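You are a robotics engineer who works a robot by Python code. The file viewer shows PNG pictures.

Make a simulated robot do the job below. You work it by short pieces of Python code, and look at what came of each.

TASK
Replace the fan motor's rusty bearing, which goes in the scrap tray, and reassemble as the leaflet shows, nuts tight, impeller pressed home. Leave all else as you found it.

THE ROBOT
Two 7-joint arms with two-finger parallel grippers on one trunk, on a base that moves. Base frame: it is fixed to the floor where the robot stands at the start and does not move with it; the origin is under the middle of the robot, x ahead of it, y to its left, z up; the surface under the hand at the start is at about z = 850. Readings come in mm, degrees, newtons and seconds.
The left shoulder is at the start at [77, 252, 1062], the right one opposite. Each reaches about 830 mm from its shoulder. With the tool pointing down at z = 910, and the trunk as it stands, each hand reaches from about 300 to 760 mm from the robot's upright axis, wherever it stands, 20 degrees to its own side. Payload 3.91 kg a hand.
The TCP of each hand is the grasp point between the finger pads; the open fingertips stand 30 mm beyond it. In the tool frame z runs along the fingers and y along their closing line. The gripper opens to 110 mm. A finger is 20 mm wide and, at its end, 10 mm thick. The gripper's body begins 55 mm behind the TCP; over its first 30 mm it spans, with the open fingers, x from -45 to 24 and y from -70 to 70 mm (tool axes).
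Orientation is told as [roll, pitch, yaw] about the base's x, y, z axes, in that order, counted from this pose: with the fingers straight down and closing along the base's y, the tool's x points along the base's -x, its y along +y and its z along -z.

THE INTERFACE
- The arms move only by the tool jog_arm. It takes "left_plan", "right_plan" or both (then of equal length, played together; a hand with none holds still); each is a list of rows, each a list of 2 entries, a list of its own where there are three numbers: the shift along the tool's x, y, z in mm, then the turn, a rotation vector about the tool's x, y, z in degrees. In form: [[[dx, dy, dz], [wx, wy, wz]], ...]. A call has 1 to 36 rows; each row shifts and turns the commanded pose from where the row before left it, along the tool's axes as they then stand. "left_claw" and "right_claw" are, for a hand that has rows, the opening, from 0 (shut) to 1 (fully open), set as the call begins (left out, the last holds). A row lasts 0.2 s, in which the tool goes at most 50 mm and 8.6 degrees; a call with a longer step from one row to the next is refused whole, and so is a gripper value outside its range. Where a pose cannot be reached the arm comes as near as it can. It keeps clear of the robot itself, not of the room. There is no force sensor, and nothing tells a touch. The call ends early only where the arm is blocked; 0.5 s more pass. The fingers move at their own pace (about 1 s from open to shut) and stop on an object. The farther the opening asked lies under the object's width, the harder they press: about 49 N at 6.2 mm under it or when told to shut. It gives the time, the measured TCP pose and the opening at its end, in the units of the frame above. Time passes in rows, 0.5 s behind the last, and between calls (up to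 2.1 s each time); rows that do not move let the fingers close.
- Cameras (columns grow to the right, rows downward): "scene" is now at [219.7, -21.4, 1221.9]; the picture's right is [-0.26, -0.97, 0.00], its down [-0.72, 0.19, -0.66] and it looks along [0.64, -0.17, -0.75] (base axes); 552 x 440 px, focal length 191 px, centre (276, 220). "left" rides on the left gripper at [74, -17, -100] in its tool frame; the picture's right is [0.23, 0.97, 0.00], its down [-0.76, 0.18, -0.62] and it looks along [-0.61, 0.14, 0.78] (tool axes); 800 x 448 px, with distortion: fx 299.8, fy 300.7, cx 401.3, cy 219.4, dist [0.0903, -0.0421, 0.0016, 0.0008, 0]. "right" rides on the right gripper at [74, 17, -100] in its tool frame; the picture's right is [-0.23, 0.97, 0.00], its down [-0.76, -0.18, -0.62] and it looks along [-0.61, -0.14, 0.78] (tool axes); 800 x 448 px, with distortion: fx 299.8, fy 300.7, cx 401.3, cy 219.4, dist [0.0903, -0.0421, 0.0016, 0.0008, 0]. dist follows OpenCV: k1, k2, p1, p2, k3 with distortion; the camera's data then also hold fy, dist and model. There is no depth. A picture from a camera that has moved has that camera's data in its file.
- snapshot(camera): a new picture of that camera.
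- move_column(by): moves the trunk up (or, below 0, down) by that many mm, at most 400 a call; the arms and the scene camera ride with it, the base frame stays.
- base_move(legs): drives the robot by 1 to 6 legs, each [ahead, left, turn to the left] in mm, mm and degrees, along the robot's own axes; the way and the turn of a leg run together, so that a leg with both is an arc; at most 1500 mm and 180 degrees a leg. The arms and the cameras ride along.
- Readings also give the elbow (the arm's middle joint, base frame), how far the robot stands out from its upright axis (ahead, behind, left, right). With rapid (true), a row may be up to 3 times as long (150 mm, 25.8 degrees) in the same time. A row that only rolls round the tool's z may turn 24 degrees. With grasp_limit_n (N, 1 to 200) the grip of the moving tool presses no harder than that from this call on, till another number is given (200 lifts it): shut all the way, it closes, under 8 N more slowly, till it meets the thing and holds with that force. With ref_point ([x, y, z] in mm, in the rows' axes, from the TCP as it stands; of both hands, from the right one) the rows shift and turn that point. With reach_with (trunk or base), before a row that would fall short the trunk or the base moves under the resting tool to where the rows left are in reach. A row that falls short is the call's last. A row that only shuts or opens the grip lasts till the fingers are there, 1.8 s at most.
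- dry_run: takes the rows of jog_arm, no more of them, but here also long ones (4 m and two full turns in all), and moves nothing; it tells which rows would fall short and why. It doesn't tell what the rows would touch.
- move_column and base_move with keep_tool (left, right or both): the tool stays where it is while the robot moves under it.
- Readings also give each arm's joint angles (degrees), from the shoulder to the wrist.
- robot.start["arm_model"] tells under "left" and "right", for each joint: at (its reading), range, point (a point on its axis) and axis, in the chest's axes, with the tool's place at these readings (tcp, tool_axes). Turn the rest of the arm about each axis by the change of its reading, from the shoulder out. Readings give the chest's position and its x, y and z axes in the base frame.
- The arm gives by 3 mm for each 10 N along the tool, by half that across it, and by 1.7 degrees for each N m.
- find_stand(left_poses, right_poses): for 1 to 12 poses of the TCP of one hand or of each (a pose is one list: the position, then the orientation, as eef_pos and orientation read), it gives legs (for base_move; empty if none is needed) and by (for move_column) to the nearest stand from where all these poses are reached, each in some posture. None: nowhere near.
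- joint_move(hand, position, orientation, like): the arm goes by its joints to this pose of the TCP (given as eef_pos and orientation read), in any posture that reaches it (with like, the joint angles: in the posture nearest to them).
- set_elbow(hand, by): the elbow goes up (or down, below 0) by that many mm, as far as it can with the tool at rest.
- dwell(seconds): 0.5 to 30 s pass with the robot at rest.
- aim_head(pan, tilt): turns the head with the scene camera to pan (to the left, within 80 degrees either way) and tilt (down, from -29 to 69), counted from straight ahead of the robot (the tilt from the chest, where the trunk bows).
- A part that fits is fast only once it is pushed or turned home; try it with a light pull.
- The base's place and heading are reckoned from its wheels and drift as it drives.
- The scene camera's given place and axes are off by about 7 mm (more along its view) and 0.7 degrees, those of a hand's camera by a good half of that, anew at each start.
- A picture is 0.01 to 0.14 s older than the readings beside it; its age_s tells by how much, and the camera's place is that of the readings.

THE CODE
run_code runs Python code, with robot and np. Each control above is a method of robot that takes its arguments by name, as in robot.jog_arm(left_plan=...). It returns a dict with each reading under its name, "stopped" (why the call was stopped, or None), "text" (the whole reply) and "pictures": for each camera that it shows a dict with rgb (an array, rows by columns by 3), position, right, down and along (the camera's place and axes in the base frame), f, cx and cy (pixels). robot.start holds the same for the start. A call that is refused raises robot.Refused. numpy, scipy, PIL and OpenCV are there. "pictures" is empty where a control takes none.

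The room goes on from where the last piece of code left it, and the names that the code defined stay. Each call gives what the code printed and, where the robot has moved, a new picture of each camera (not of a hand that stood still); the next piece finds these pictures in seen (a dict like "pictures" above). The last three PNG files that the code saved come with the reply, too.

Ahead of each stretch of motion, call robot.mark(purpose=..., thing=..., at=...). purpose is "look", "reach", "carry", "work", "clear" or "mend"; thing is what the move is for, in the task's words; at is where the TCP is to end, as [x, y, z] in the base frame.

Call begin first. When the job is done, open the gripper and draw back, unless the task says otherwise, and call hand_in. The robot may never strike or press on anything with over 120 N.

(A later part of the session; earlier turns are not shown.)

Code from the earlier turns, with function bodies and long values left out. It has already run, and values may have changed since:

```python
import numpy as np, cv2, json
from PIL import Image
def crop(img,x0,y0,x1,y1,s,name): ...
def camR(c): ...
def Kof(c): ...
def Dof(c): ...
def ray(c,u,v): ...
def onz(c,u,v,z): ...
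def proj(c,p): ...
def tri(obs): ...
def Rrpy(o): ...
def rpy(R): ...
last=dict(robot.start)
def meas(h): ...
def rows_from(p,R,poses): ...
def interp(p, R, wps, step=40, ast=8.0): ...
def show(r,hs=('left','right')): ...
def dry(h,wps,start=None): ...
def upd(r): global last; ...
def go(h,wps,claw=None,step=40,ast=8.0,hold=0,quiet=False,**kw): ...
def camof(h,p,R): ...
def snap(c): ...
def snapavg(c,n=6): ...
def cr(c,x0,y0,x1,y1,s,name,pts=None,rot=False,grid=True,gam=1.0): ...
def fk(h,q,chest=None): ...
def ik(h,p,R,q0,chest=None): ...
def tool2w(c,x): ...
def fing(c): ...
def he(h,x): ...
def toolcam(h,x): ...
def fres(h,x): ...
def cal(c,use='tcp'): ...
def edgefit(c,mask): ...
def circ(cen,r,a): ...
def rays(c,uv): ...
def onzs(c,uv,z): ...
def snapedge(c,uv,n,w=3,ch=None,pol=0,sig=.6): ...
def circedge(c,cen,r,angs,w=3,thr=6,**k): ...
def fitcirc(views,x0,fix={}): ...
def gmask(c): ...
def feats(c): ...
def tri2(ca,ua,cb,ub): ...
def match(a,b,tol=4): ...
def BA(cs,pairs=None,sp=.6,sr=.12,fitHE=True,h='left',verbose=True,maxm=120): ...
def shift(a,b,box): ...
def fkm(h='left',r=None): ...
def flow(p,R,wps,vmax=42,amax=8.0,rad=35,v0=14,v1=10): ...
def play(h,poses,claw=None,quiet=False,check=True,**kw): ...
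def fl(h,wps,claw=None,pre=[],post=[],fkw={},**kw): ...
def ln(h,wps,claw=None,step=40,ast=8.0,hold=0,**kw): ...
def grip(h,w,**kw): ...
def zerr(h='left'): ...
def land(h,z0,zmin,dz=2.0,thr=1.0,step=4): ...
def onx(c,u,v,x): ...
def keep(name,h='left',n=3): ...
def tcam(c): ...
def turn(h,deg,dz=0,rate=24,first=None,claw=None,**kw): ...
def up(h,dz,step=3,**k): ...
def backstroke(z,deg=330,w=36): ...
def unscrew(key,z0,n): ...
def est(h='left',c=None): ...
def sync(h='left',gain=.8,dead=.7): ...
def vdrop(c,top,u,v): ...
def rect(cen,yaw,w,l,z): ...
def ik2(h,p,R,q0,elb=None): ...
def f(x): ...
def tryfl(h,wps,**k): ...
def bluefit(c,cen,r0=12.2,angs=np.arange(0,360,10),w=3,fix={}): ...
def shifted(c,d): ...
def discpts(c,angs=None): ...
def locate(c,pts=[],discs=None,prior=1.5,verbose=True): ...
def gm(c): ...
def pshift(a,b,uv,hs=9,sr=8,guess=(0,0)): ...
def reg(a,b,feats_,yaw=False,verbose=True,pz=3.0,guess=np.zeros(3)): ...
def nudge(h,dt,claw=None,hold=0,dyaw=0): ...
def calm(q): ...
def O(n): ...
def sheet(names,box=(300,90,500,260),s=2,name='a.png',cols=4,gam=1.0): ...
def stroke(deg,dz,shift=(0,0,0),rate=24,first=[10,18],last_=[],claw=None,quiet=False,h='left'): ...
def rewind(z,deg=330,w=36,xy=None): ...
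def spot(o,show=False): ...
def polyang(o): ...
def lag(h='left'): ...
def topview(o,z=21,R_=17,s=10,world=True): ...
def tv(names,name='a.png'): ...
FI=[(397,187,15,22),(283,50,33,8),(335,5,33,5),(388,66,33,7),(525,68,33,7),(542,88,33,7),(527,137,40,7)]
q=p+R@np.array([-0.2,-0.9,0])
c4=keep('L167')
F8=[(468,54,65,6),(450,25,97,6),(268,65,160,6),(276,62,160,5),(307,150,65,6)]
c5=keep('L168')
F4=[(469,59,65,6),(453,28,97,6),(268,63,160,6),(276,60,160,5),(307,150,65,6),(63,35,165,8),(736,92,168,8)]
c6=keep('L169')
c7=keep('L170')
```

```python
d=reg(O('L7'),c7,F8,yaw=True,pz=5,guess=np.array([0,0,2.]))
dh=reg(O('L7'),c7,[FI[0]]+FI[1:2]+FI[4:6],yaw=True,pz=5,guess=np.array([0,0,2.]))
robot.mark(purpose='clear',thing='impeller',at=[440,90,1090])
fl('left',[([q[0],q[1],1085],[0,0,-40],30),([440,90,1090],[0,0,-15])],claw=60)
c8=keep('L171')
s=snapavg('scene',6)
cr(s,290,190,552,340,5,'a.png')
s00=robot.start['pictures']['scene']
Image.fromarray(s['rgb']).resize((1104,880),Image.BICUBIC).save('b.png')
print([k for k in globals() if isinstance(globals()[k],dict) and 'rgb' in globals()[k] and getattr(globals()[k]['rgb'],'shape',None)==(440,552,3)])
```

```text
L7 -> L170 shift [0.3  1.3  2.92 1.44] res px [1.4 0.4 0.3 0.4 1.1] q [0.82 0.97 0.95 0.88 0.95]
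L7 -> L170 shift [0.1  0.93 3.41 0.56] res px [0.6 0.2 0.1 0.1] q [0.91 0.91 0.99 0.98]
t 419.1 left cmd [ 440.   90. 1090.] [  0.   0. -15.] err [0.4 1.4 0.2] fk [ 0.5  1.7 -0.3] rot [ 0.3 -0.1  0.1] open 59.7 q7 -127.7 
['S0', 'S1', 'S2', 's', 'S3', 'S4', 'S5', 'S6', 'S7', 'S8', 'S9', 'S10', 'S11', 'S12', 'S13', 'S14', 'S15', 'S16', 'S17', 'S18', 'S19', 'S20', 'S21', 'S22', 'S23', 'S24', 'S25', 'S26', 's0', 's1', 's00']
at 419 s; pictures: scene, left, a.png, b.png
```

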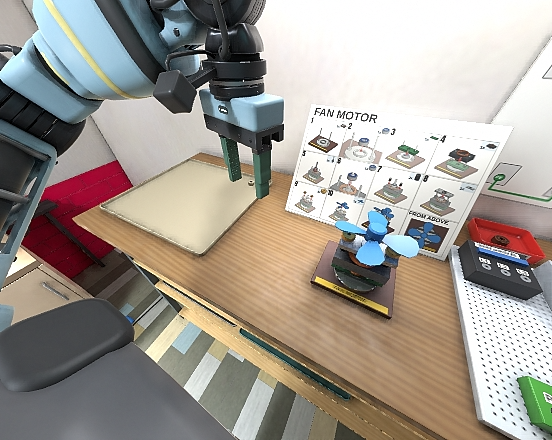

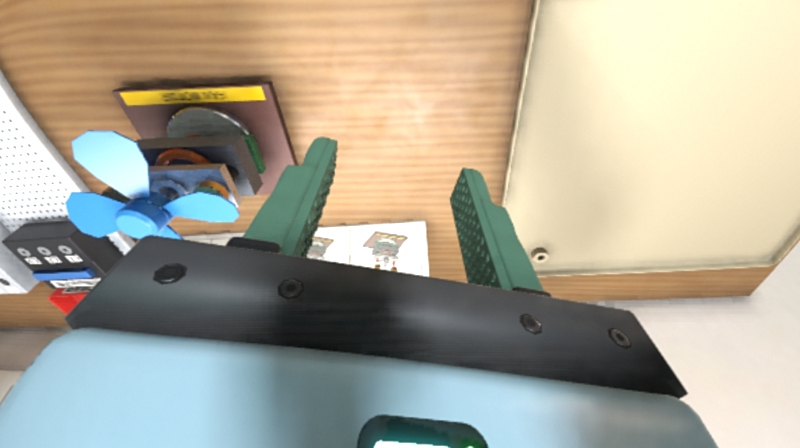

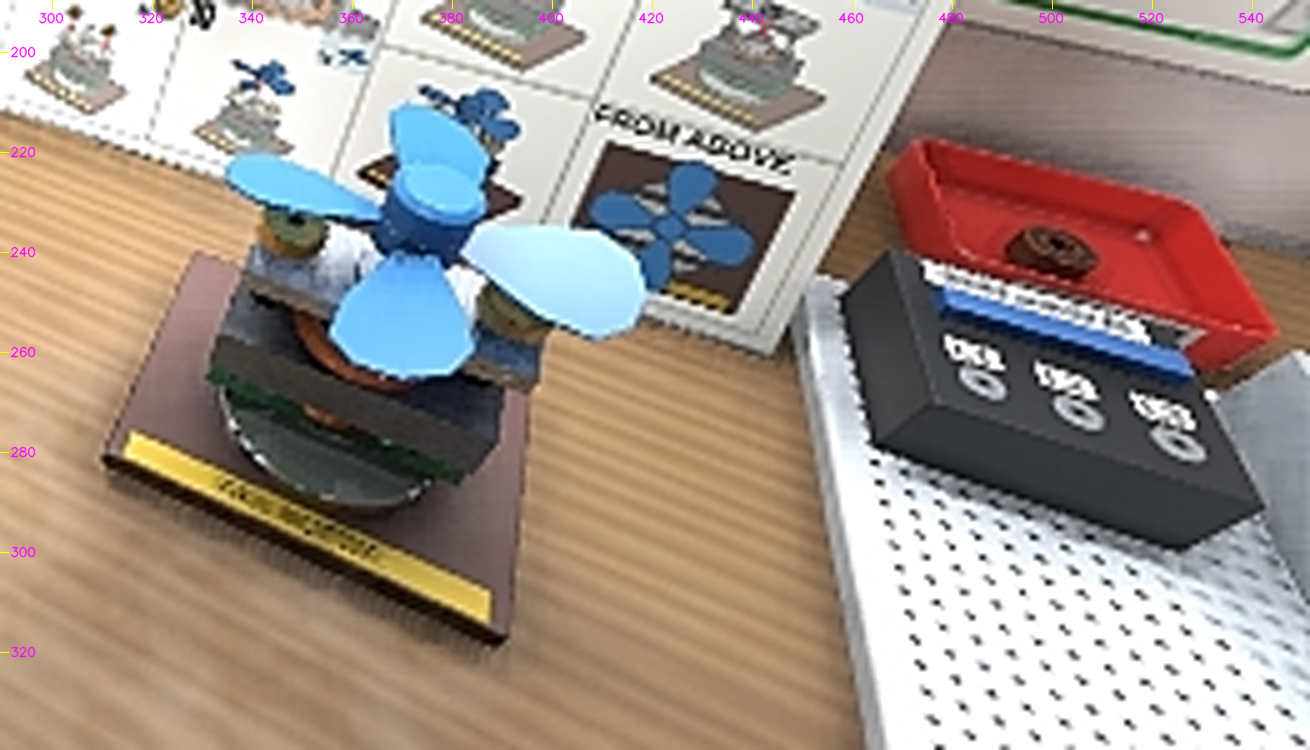

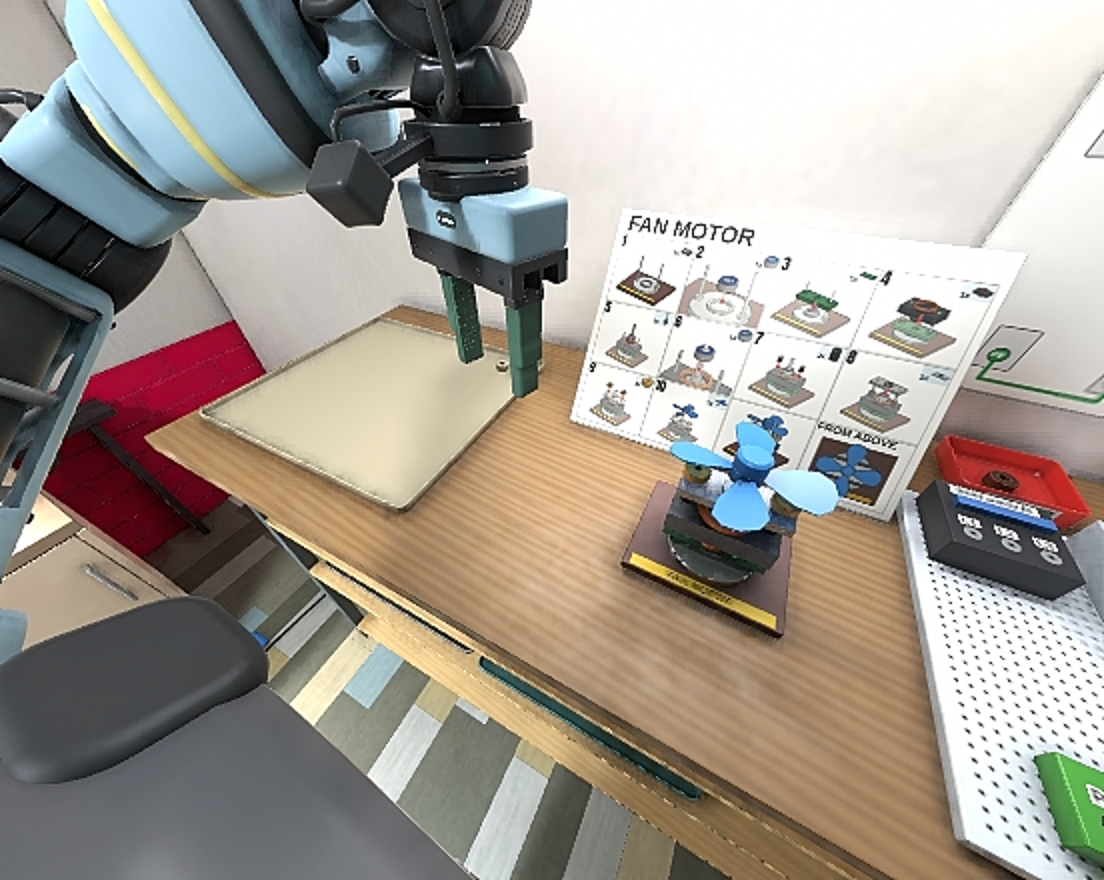

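```python
for k in ['S1','S2','S3','S4','S5']: print(k,np.round(globals()[k]['position']),np.round(globals()[k]['along'],2))
print(np.round(s['position']),np.round(s['along'],2))
best=min(['S1','S2','S3'],key=lambda k:np.linalg.norm(np.array(globals()[k]['position'])-s['position'])+300*np.linalg.norm(np.array(globals()[k]['along'])-s['along']))
print(best);e=globals()[best]
Image.fromarray(np.hstack([cr(e,230,90,552,440,2.4 if False else 2,None),cr(s,230,90,552,440,2,None)])).save('a.png')
Image.fromarray(np.hstack([cr(e,300,200,430,325,5,None),cr(s,300,200,430,325,5,None)])).save('b.png')
print(last['left_opening'],last['right_opening'],last['left_eef_pos'],last['right_eef_pos'])
```

```text
S1 [ 216.   45. 1232.] [ 0.64  0.37 -0.67]
S2 [ 216.   45. 1231.] [ 0.64  0.37 -0.67]
S3 [ 217.  -84. 1231.] [ 0.64  0.37 -0.67]
S4 [ 216.  -83. 1232.] [ 0.64  0.37 -0.67]
S5 [ 217.  -83. 1231.] [ 0.64  0.37 -0.67]
[ 216.  -83. 1233.] [ 0.64  0.37 -0.67]
S3
59.7 44.3 [440.4, 91.4, 1090.2] [620.7, -448.7, 1040.5]
at 419 s; pictures: a.png, b.png
```

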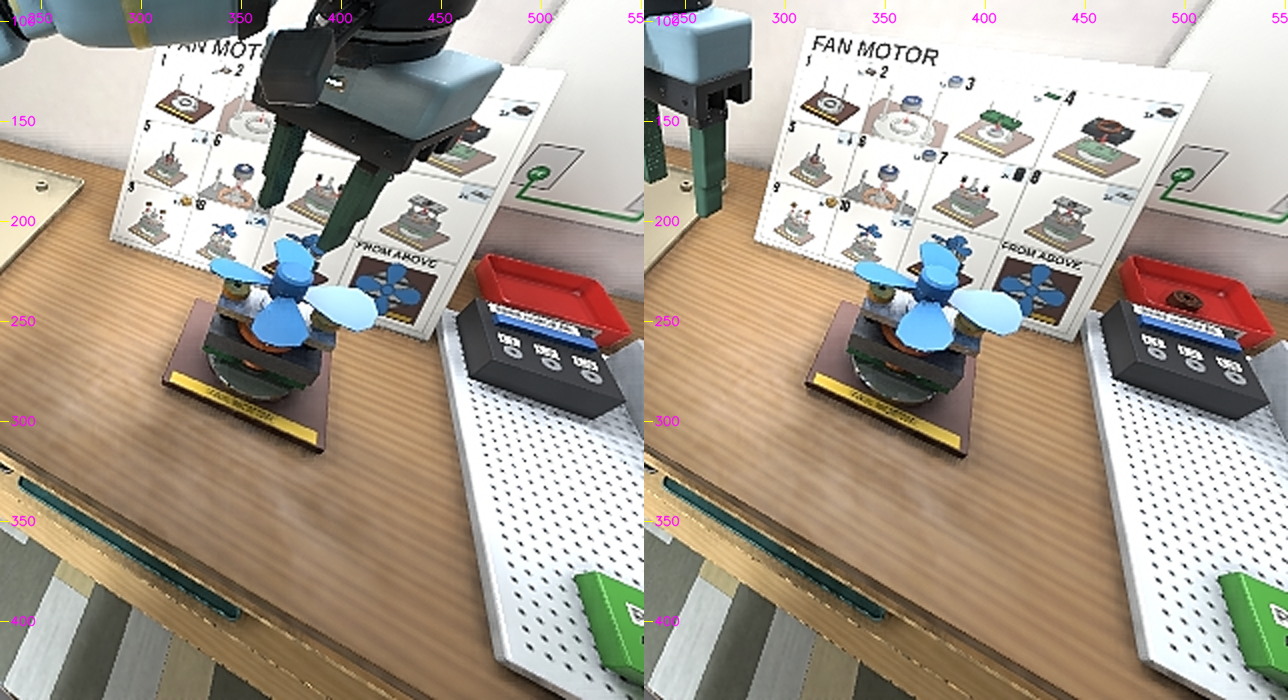

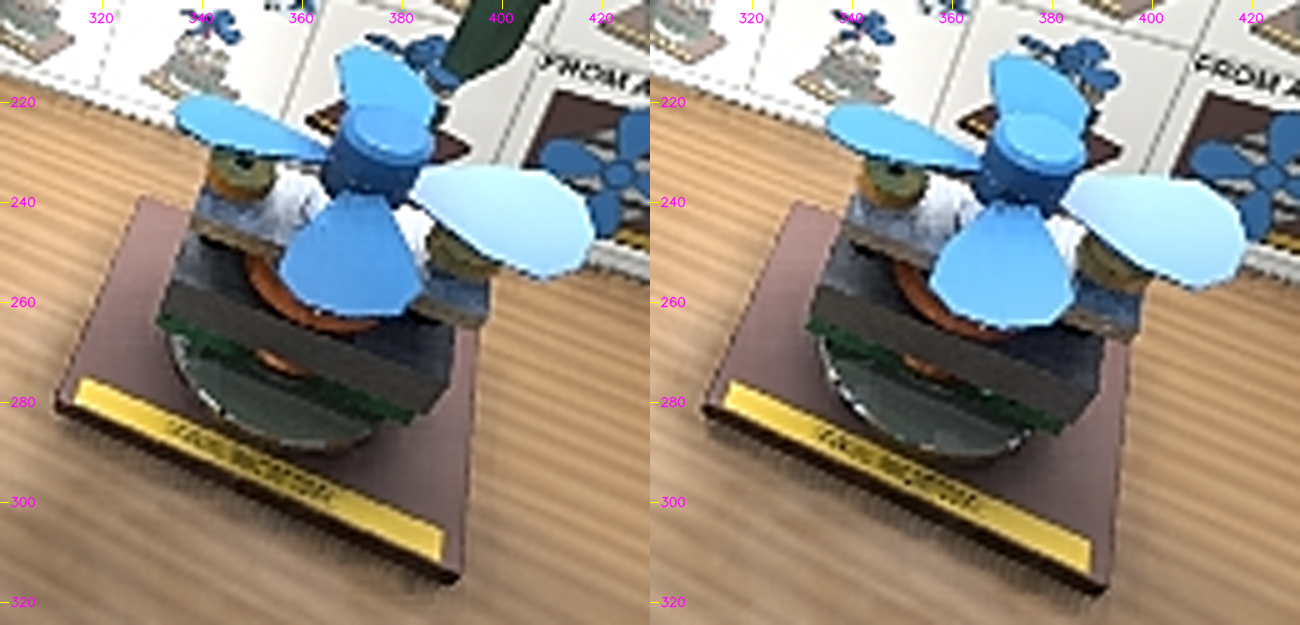

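Request:
hand_in()

```text
Handed in.
```

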